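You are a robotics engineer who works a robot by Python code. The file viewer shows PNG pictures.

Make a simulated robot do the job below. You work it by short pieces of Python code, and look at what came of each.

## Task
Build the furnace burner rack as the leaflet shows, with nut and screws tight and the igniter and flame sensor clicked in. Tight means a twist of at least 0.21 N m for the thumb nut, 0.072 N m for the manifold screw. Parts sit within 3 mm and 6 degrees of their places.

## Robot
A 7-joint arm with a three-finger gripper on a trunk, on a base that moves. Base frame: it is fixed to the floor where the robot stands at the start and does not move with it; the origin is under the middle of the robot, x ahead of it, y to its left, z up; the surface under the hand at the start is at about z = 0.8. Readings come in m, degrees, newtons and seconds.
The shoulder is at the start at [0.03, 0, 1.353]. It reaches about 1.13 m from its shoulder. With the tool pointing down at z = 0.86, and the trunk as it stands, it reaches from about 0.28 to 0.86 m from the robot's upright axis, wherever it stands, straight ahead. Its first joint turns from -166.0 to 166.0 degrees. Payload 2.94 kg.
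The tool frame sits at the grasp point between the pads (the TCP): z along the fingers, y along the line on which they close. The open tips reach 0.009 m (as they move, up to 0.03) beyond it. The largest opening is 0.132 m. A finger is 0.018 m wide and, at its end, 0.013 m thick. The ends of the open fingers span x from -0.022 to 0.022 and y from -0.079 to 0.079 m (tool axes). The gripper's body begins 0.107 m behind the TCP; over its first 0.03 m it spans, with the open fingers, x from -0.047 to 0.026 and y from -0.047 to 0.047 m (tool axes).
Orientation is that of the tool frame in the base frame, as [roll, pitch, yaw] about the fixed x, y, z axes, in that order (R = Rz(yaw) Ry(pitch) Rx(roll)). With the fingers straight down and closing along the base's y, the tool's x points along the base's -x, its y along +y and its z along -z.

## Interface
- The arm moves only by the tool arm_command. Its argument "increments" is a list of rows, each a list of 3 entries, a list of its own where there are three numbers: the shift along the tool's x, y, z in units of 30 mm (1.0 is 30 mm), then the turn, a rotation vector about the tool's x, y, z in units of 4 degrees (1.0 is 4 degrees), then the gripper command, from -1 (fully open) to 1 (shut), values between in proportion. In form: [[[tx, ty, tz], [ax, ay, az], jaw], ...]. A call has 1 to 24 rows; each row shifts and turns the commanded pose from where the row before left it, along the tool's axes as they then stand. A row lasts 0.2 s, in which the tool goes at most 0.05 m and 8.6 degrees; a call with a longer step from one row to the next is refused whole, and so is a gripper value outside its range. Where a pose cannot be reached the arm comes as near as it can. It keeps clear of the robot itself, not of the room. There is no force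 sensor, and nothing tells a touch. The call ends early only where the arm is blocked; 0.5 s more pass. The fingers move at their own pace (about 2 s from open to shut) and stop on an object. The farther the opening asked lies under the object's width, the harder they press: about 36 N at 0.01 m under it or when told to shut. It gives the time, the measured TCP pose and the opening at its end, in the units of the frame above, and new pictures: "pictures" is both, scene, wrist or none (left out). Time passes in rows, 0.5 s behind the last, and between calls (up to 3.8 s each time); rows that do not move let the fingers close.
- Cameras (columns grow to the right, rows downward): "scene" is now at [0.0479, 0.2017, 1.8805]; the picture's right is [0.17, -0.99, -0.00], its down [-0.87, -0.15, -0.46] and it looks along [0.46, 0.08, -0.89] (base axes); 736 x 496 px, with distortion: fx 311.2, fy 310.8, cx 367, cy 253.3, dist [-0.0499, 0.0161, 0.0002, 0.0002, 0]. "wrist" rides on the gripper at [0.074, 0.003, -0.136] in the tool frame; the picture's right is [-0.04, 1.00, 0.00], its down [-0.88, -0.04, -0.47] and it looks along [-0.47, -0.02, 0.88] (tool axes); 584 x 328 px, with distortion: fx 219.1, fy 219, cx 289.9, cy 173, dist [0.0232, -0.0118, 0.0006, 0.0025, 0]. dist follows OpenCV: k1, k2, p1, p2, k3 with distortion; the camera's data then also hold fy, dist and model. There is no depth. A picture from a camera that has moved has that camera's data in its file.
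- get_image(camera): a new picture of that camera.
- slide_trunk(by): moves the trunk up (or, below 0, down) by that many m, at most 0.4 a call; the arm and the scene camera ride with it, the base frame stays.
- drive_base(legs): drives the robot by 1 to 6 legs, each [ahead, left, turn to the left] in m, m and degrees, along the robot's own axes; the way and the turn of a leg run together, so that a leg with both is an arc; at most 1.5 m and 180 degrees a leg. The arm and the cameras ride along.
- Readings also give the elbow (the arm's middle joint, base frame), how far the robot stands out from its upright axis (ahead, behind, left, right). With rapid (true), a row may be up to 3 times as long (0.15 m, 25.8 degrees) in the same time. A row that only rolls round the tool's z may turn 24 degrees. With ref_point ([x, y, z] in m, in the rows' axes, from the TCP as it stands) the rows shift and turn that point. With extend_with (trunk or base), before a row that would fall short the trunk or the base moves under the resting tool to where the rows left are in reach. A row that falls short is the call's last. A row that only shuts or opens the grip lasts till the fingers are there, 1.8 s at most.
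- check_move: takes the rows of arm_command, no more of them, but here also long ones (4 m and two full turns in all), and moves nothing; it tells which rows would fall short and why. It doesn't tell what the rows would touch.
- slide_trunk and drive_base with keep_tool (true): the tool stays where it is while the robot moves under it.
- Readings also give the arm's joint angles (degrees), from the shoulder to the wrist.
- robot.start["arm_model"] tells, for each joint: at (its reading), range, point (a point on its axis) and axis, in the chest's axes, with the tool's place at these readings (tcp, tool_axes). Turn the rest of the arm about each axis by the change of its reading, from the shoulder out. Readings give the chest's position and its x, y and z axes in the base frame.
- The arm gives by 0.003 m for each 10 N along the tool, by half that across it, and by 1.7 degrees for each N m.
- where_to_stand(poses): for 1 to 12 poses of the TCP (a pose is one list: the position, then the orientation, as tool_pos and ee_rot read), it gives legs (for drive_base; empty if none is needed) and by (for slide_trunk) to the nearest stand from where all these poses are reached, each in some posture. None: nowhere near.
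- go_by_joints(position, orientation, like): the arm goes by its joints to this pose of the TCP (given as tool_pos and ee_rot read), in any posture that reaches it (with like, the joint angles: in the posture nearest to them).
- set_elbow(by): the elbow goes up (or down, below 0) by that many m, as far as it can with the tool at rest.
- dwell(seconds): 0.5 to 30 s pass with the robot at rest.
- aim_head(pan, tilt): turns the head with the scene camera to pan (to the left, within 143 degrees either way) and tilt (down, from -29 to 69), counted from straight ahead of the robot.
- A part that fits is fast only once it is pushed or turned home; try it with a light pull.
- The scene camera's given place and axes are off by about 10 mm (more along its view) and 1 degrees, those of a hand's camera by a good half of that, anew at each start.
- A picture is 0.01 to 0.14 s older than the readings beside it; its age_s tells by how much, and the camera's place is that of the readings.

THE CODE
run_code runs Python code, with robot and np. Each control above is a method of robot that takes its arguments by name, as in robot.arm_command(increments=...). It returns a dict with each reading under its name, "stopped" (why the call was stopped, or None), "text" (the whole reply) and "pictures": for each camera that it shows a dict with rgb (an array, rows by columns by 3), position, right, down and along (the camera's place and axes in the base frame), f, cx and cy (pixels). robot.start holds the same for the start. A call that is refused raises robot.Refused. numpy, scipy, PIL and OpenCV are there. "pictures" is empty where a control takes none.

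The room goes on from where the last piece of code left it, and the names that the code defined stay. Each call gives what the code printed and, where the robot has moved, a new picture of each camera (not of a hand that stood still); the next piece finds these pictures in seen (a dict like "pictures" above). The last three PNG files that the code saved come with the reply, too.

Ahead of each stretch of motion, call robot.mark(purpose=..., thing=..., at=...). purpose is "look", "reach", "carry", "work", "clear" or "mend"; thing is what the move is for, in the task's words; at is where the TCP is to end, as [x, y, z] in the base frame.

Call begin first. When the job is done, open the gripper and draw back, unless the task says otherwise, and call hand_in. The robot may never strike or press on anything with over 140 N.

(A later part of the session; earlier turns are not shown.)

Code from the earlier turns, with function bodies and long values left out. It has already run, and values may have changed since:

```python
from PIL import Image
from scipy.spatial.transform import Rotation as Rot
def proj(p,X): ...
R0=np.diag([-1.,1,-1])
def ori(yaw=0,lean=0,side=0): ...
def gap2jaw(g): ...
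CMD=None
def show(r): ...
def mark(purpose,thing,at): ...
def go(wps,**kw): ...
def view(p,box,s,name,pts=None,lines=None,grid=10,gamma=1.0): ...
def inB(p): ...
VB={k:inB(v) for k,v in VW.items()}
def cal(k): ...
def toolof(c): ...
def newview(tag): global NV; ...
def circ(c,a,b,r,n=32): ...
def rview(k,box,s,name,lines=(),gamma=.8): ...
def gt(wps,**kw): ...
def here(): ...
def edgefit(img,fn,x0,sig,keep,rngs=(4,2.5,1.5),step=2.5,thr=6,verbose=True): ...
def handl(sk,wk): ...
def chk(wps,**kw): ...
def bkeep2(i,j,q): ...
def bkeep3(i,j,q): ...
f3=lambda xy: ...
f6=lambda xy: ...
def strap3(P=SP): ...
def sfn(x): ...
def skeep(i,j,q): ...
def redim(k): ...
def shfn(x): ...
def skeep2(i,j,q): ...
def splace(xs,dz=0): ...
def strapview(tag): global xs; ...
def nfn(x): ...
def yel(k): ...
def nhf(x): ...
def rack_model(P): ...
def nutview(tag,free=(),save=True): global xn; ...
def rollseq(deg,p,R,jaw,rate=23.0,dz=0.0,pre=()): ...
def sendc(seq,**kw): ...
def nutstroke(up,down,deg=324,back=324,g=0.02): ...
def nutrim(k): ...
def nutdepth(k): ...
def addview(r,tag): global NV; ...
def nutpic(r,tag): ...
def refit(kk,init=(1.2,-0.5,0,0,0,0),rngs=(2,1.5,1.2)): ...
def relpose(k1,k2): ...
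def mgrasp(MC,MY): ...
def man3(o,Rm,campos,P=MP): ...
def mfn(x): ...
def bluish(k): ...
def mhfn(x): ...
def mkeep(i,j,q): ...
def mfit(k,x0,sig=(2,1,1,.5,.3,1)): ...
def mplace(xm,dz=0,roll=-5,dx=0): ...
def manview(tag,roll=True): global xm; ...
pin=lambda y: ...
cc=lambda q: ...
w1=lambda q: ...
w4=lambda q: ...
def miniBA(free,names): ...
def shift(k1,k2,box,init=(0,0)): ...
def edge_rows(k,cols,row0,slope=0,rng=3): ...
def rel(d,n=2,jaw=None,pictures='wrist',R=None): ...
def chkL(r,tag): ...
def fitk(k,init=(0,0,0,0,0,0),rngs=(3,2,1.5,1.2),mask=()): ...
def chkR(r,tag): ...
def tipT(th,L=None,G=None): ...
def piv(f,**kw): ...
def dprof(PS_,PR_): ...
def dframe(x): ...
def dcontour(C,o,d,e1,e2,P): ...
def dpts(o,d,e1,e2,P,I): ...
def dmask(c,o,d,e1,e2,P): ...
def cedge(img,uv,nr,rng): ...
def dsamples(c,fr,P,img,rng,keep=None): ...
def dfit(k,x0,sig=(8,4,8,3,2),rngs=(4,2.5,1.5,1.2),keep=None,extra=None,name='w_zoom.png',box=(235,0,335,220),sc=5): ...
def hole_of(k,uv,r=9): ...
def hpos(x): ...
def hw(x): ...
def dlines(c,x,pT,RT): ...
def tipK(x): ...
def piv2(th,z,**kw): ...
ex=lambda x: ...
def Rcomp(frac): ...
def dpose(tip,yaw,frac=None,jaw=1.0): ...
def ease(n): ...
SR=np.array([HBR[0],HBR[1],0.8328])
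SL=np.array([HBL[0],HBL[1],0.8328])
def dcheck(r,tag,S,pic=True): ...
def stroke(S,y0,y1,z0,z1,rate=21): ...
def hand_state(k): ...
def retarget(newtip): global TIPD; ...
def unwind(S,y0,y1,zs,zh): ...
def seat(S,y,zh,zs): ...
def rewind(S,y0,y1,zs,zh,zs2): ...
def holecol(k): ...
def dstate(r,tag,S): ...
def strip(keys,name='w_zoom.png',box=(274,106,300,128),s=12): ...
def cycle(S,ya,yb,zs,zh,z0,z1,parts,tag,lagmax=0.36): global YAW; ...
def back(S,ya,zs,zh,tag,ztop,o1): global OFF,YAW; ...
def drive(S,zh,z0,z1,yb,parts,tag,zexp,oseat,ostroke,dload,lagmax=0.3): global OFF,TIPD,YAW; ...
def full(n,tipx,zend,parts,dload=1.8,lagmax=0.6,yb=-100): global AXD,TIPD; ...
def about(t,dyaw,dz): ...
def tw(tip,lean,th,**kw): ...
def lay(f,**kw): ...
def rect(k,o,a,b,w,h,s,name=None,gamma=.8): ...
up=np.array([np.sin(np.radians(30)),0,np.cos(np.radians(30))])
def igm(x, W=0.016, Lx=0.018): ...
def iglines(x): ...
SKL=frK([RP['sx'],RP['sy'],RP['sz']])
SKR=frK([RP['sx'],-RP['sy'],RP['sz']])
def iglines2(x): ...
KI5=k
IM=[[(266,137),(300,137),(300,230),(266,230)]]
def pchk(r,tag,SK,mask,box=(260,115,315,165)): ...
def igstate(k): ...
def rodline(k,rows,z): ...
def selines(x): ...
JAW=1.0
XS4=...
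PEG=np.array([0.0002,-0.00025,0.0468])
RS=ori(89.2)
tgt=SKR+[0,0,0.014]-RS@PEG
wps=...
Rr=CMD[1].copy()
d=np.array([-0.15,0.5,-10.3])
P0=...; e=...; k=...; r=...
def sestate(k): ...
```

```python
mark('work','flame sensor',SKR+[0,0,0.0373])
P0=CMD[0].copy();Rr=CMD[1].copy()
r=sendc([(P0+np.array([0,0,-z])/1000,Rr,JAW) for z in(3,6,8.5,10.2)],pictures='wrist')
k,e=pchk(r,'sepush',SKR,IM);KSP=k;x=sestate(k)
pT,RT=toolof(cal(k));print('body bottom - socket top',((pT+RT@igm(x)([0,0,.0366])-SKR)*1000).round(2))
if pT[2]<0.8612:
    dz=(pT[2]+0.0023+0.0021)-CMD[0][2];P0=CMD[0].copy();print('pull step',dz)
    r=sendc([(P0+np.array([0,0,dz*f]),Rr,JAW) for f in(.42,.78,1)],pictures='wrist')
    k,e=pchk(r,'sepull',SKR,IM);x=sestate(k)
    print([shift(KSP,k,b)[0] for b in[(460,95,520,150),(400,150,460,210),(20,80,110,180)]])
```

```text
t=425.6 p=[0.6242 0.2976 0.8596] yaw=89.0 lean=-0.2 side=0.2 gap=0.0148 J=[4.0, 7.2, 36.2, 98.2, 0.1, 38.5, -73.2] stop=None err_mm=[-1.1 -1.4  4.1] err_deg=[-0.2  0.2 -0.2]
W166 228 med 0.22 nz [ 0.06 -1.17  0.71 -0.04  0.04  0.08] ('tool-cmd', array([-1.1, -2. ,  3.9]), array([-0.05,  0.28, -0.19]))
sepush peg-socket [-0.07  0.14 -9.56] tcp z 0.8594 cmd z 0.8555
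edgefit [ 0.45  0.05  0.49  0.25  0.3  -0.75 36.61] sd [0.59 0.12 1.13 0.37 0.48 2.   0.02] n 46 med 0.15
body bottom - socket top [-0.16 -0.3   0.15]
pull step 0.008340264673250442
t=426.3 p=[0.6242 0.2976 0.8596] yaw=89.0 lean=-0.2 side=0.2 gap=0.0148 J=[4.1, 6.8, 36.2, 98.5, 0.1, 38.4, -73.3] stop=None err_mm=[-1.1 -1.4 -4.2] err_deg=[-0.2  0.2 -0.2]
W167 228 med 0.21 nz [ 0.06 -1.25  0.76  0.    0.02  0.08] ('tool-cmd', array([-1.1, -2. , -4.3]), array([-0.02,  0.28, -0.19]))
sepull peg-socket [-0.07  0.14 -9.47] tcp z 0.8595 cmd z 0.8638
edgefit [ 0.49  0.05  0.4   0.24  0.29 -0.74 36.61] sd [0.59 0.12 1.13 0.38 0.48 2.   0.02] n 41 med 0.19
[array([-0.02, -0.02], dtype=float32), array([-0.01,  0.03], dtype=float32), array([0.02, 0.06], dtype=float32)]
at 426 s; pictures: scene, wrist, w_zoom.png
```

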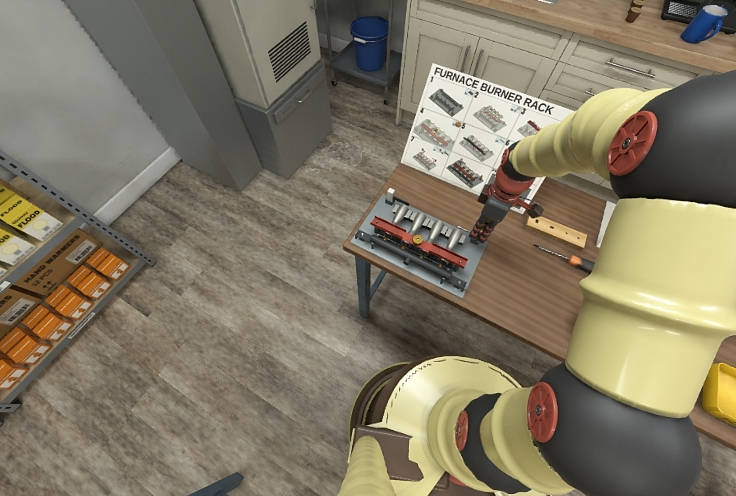

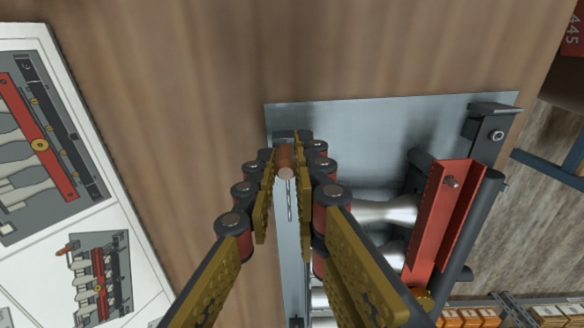

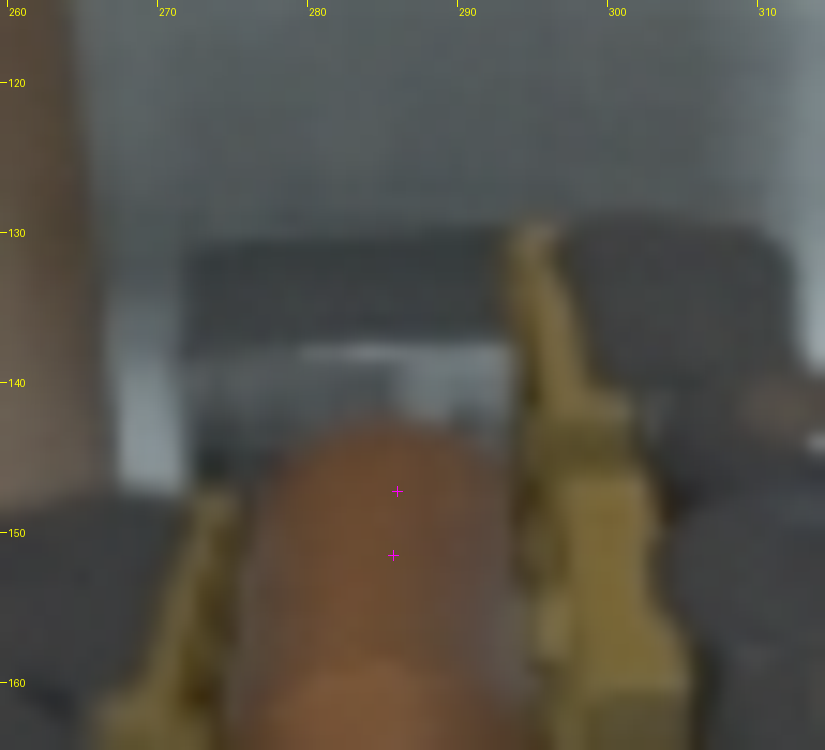

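```python
END=np.array([0.575,0.215,1.0])
mark('clear','flame sensor',END)
P0=CMD[0].copy();Rr=CMD[1].copy();j=gap2jaw(0.030);Pn=P0+[0,0,-0.002]
sendc([(Pn,Rr,JAW),(Pn,Rr,j)],quiet=True)
r=go([dict(p=Pn+[0,0,0.048],v=0.018),dict(p=END,jaw=-1.0,v=0.025)],acc=3,pictures='both')
k=addview(r,'final');KF=k;c=fitk(k)
view(c,(150,90,520,328),3.2,'w_zoom.png',grid=20,gamma=0.8)
S=inB(dict(r['pictures']['scene'],cam='scene')) if False else None
view(r['pictures']['scene']['rgb'],(335,170,640,320),3.8,'w_zoom2.png',grid=20,gamma=0.8)
```

```text
t=429.6 p=[0.5734 0.2129 0.9991] yaw=89.1 lean=0.1 side=0.0 gap=0.1318 J=[12.9, -9.2, 29.6, 107.1, 0.0, 52.3, -82.2] stop=None err_mm=[-1.6 -2.1 -0.9] err_deg=[ 0.1 -0.  -0.1]
W168 254 med 0.15 nz [-0.34 -0.23  0.11  0.   -0.04 -0.06] ('tool-cmd', array([-1.8, -2.1, -1.4]), array([-0.04, -0.11, -0.13]))
at 430 s; pictures: scene, wrist, w_zoom.png, w_zoom2.png
```

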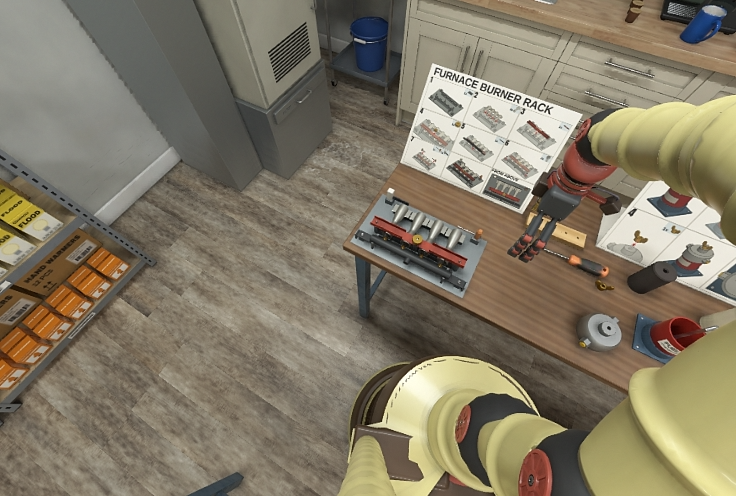

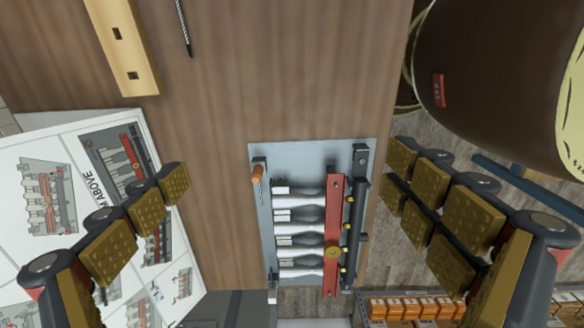

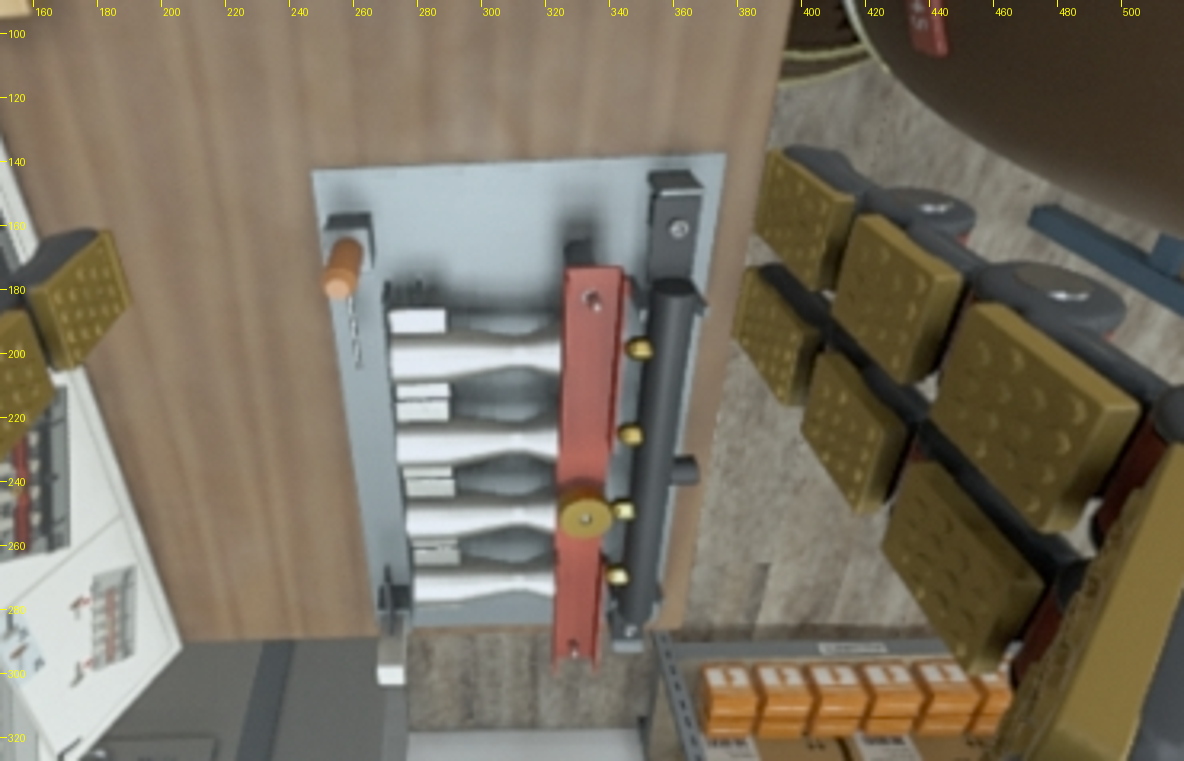

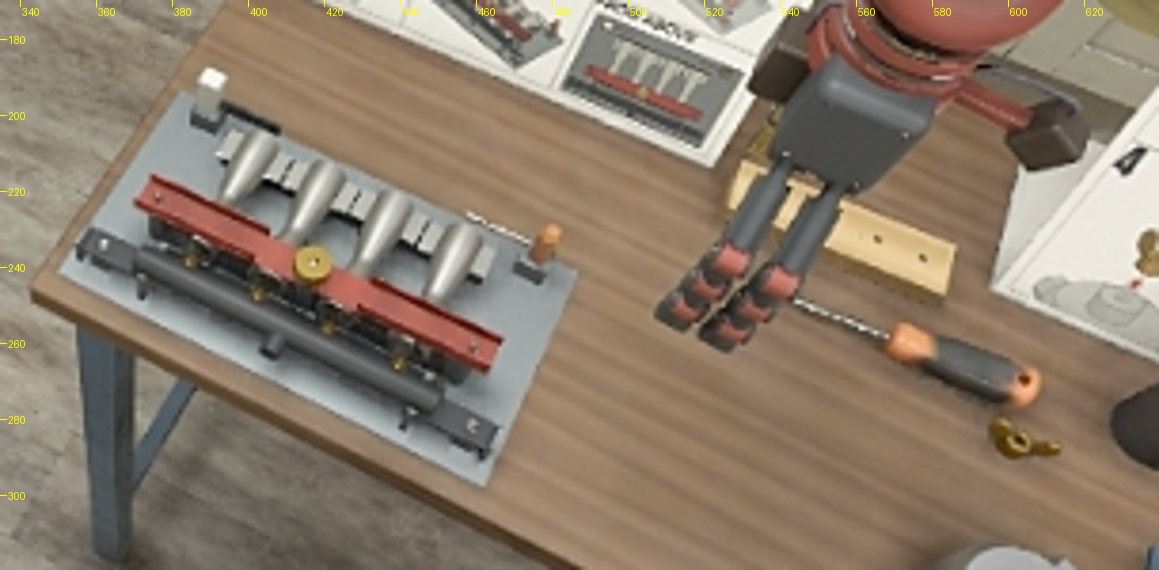

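```python
k=newview('final2');sF=VB['S'+k[1:]]
a=view(VB['S62'],(515,205,736,400),3,None,grid=0);b=view(VB['S56'],(515,205,736,400),3,None,grid=0);d=view(sF,(515,205,736,400),3,None,grid=0)
im=Image.new('RGB',(a.width*2,a.height));im.paste(b,(0,0));im.paste(d,(a.width,0));im.save('w_zoom.png')
ims=[]
for kk,S_ in(('W155',SL),('W165',SR)):
    c=cal(kk);u=proj(c,[S_[0],S_[1],.8275]);bx=(int(u[0])-14,int(u[1])-14,int(u[0])+14,int(u[1])+14)
    ims.append(view(c,bx,16,None,grid=0,gamma=.6,lines=[proj(c,circ([S_[0],S_[1],.8247],[1,0,0],[0,1,0],.0045))],pts=[proj(c,[S_[0],S_[1],.8282])]))
c=cal(KF)
for S_ in(SKL,SKR):
    u=proj(c,S_+[0,0,.015]);bx=(int(u[0])-22,int(u[1])-22,int(u[0])+22,int(u[1])+22)
    ims.append(view(c,bx,448/44,None,grid=0,gamma=.7,pts=[proj(c,S_+[0,0,.036]),proj(c,S_)]))
im=Image.new('RGB',(896,896))
for i,a in enumerate(ims):im.paste(a,(448*(i%2),448*(i//2)))
im.save('w_zoom2.png')
o=np.array([0.785,0.625,0.8])+np.array([.5,0,.866])*0.32
rect(KI5,o,[0,-1,0],-up,290,320,3.2,'r.png');
```

```text
W169 cam-derived tool - cmd [-1.6 -1.8 -1.5] [-0.04 -0.07 -0.06]
at 430 s; pictures: w_zoom.png, w_zoom2.png, r.png
```

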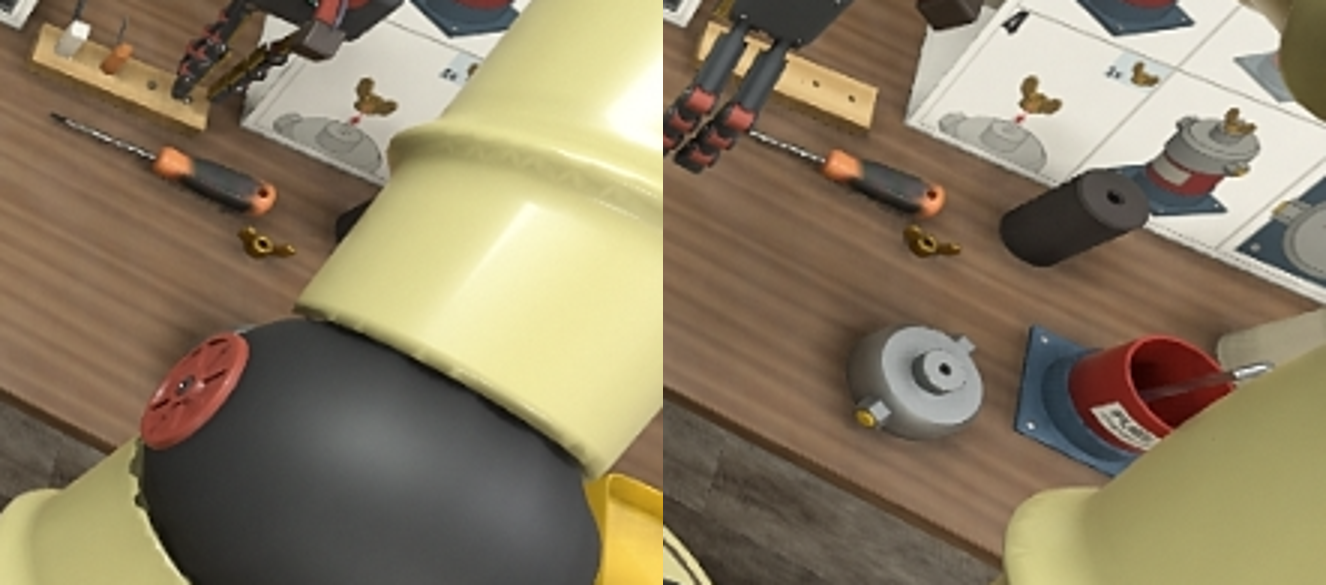

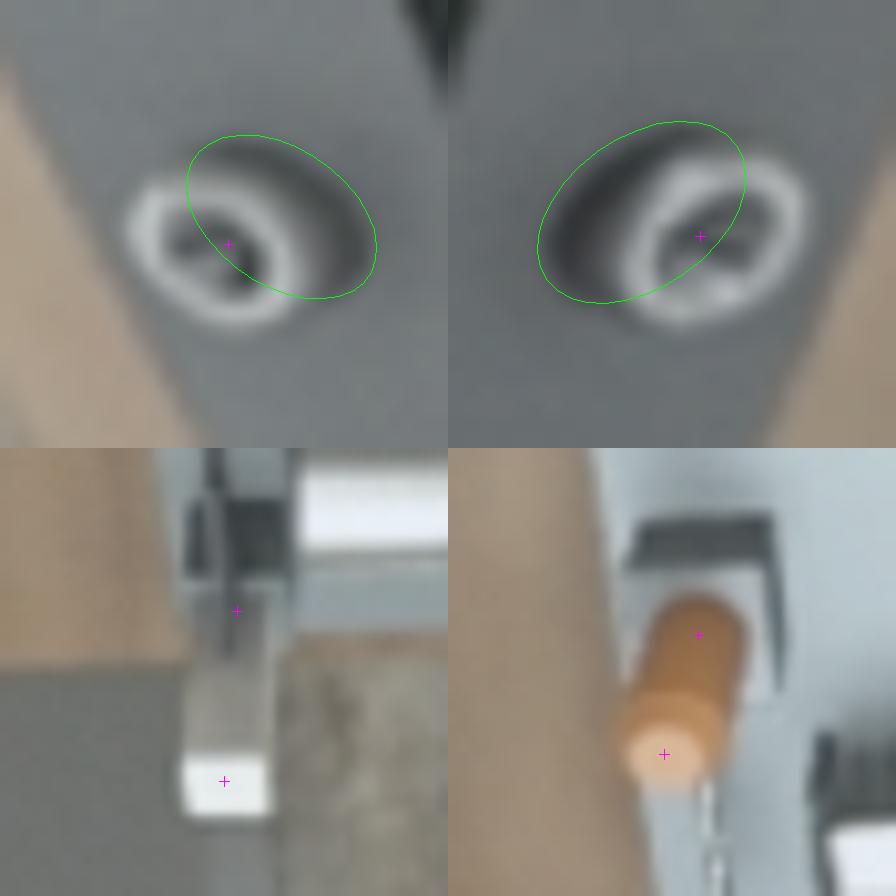

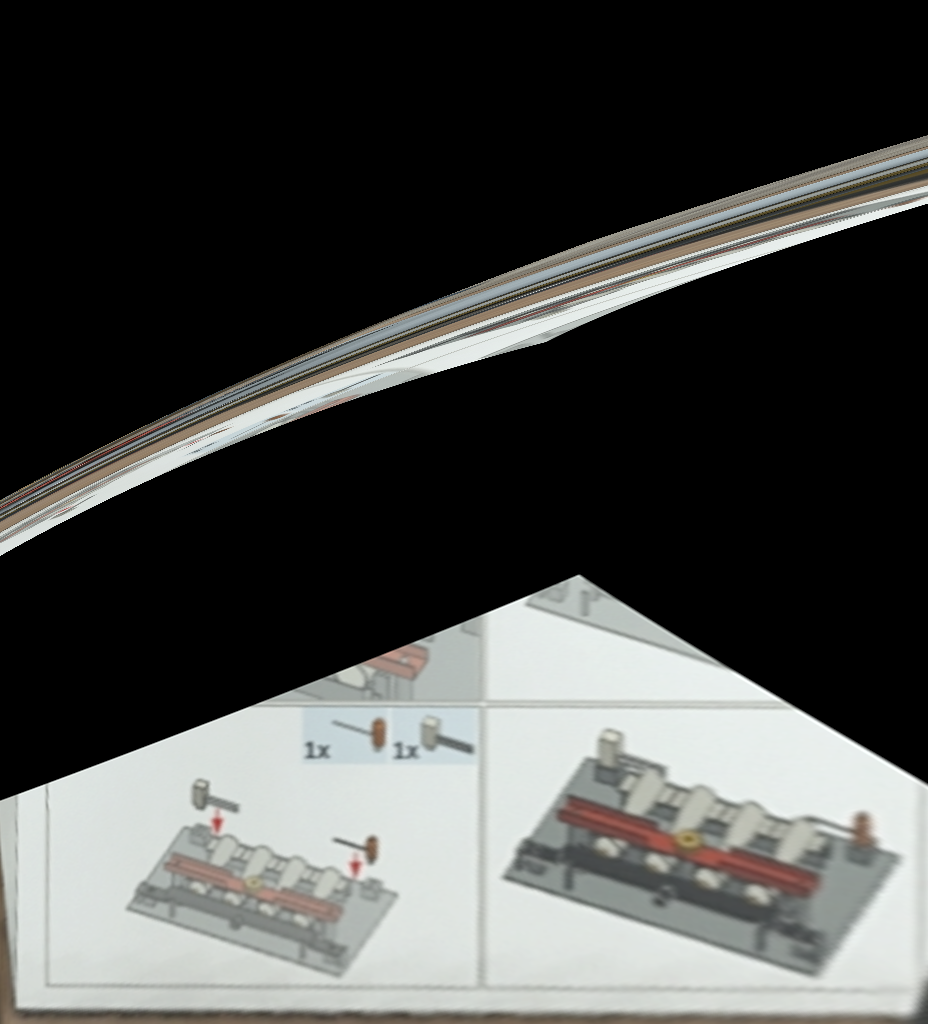

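Request:
hand_in()

```text
Handed in.
```

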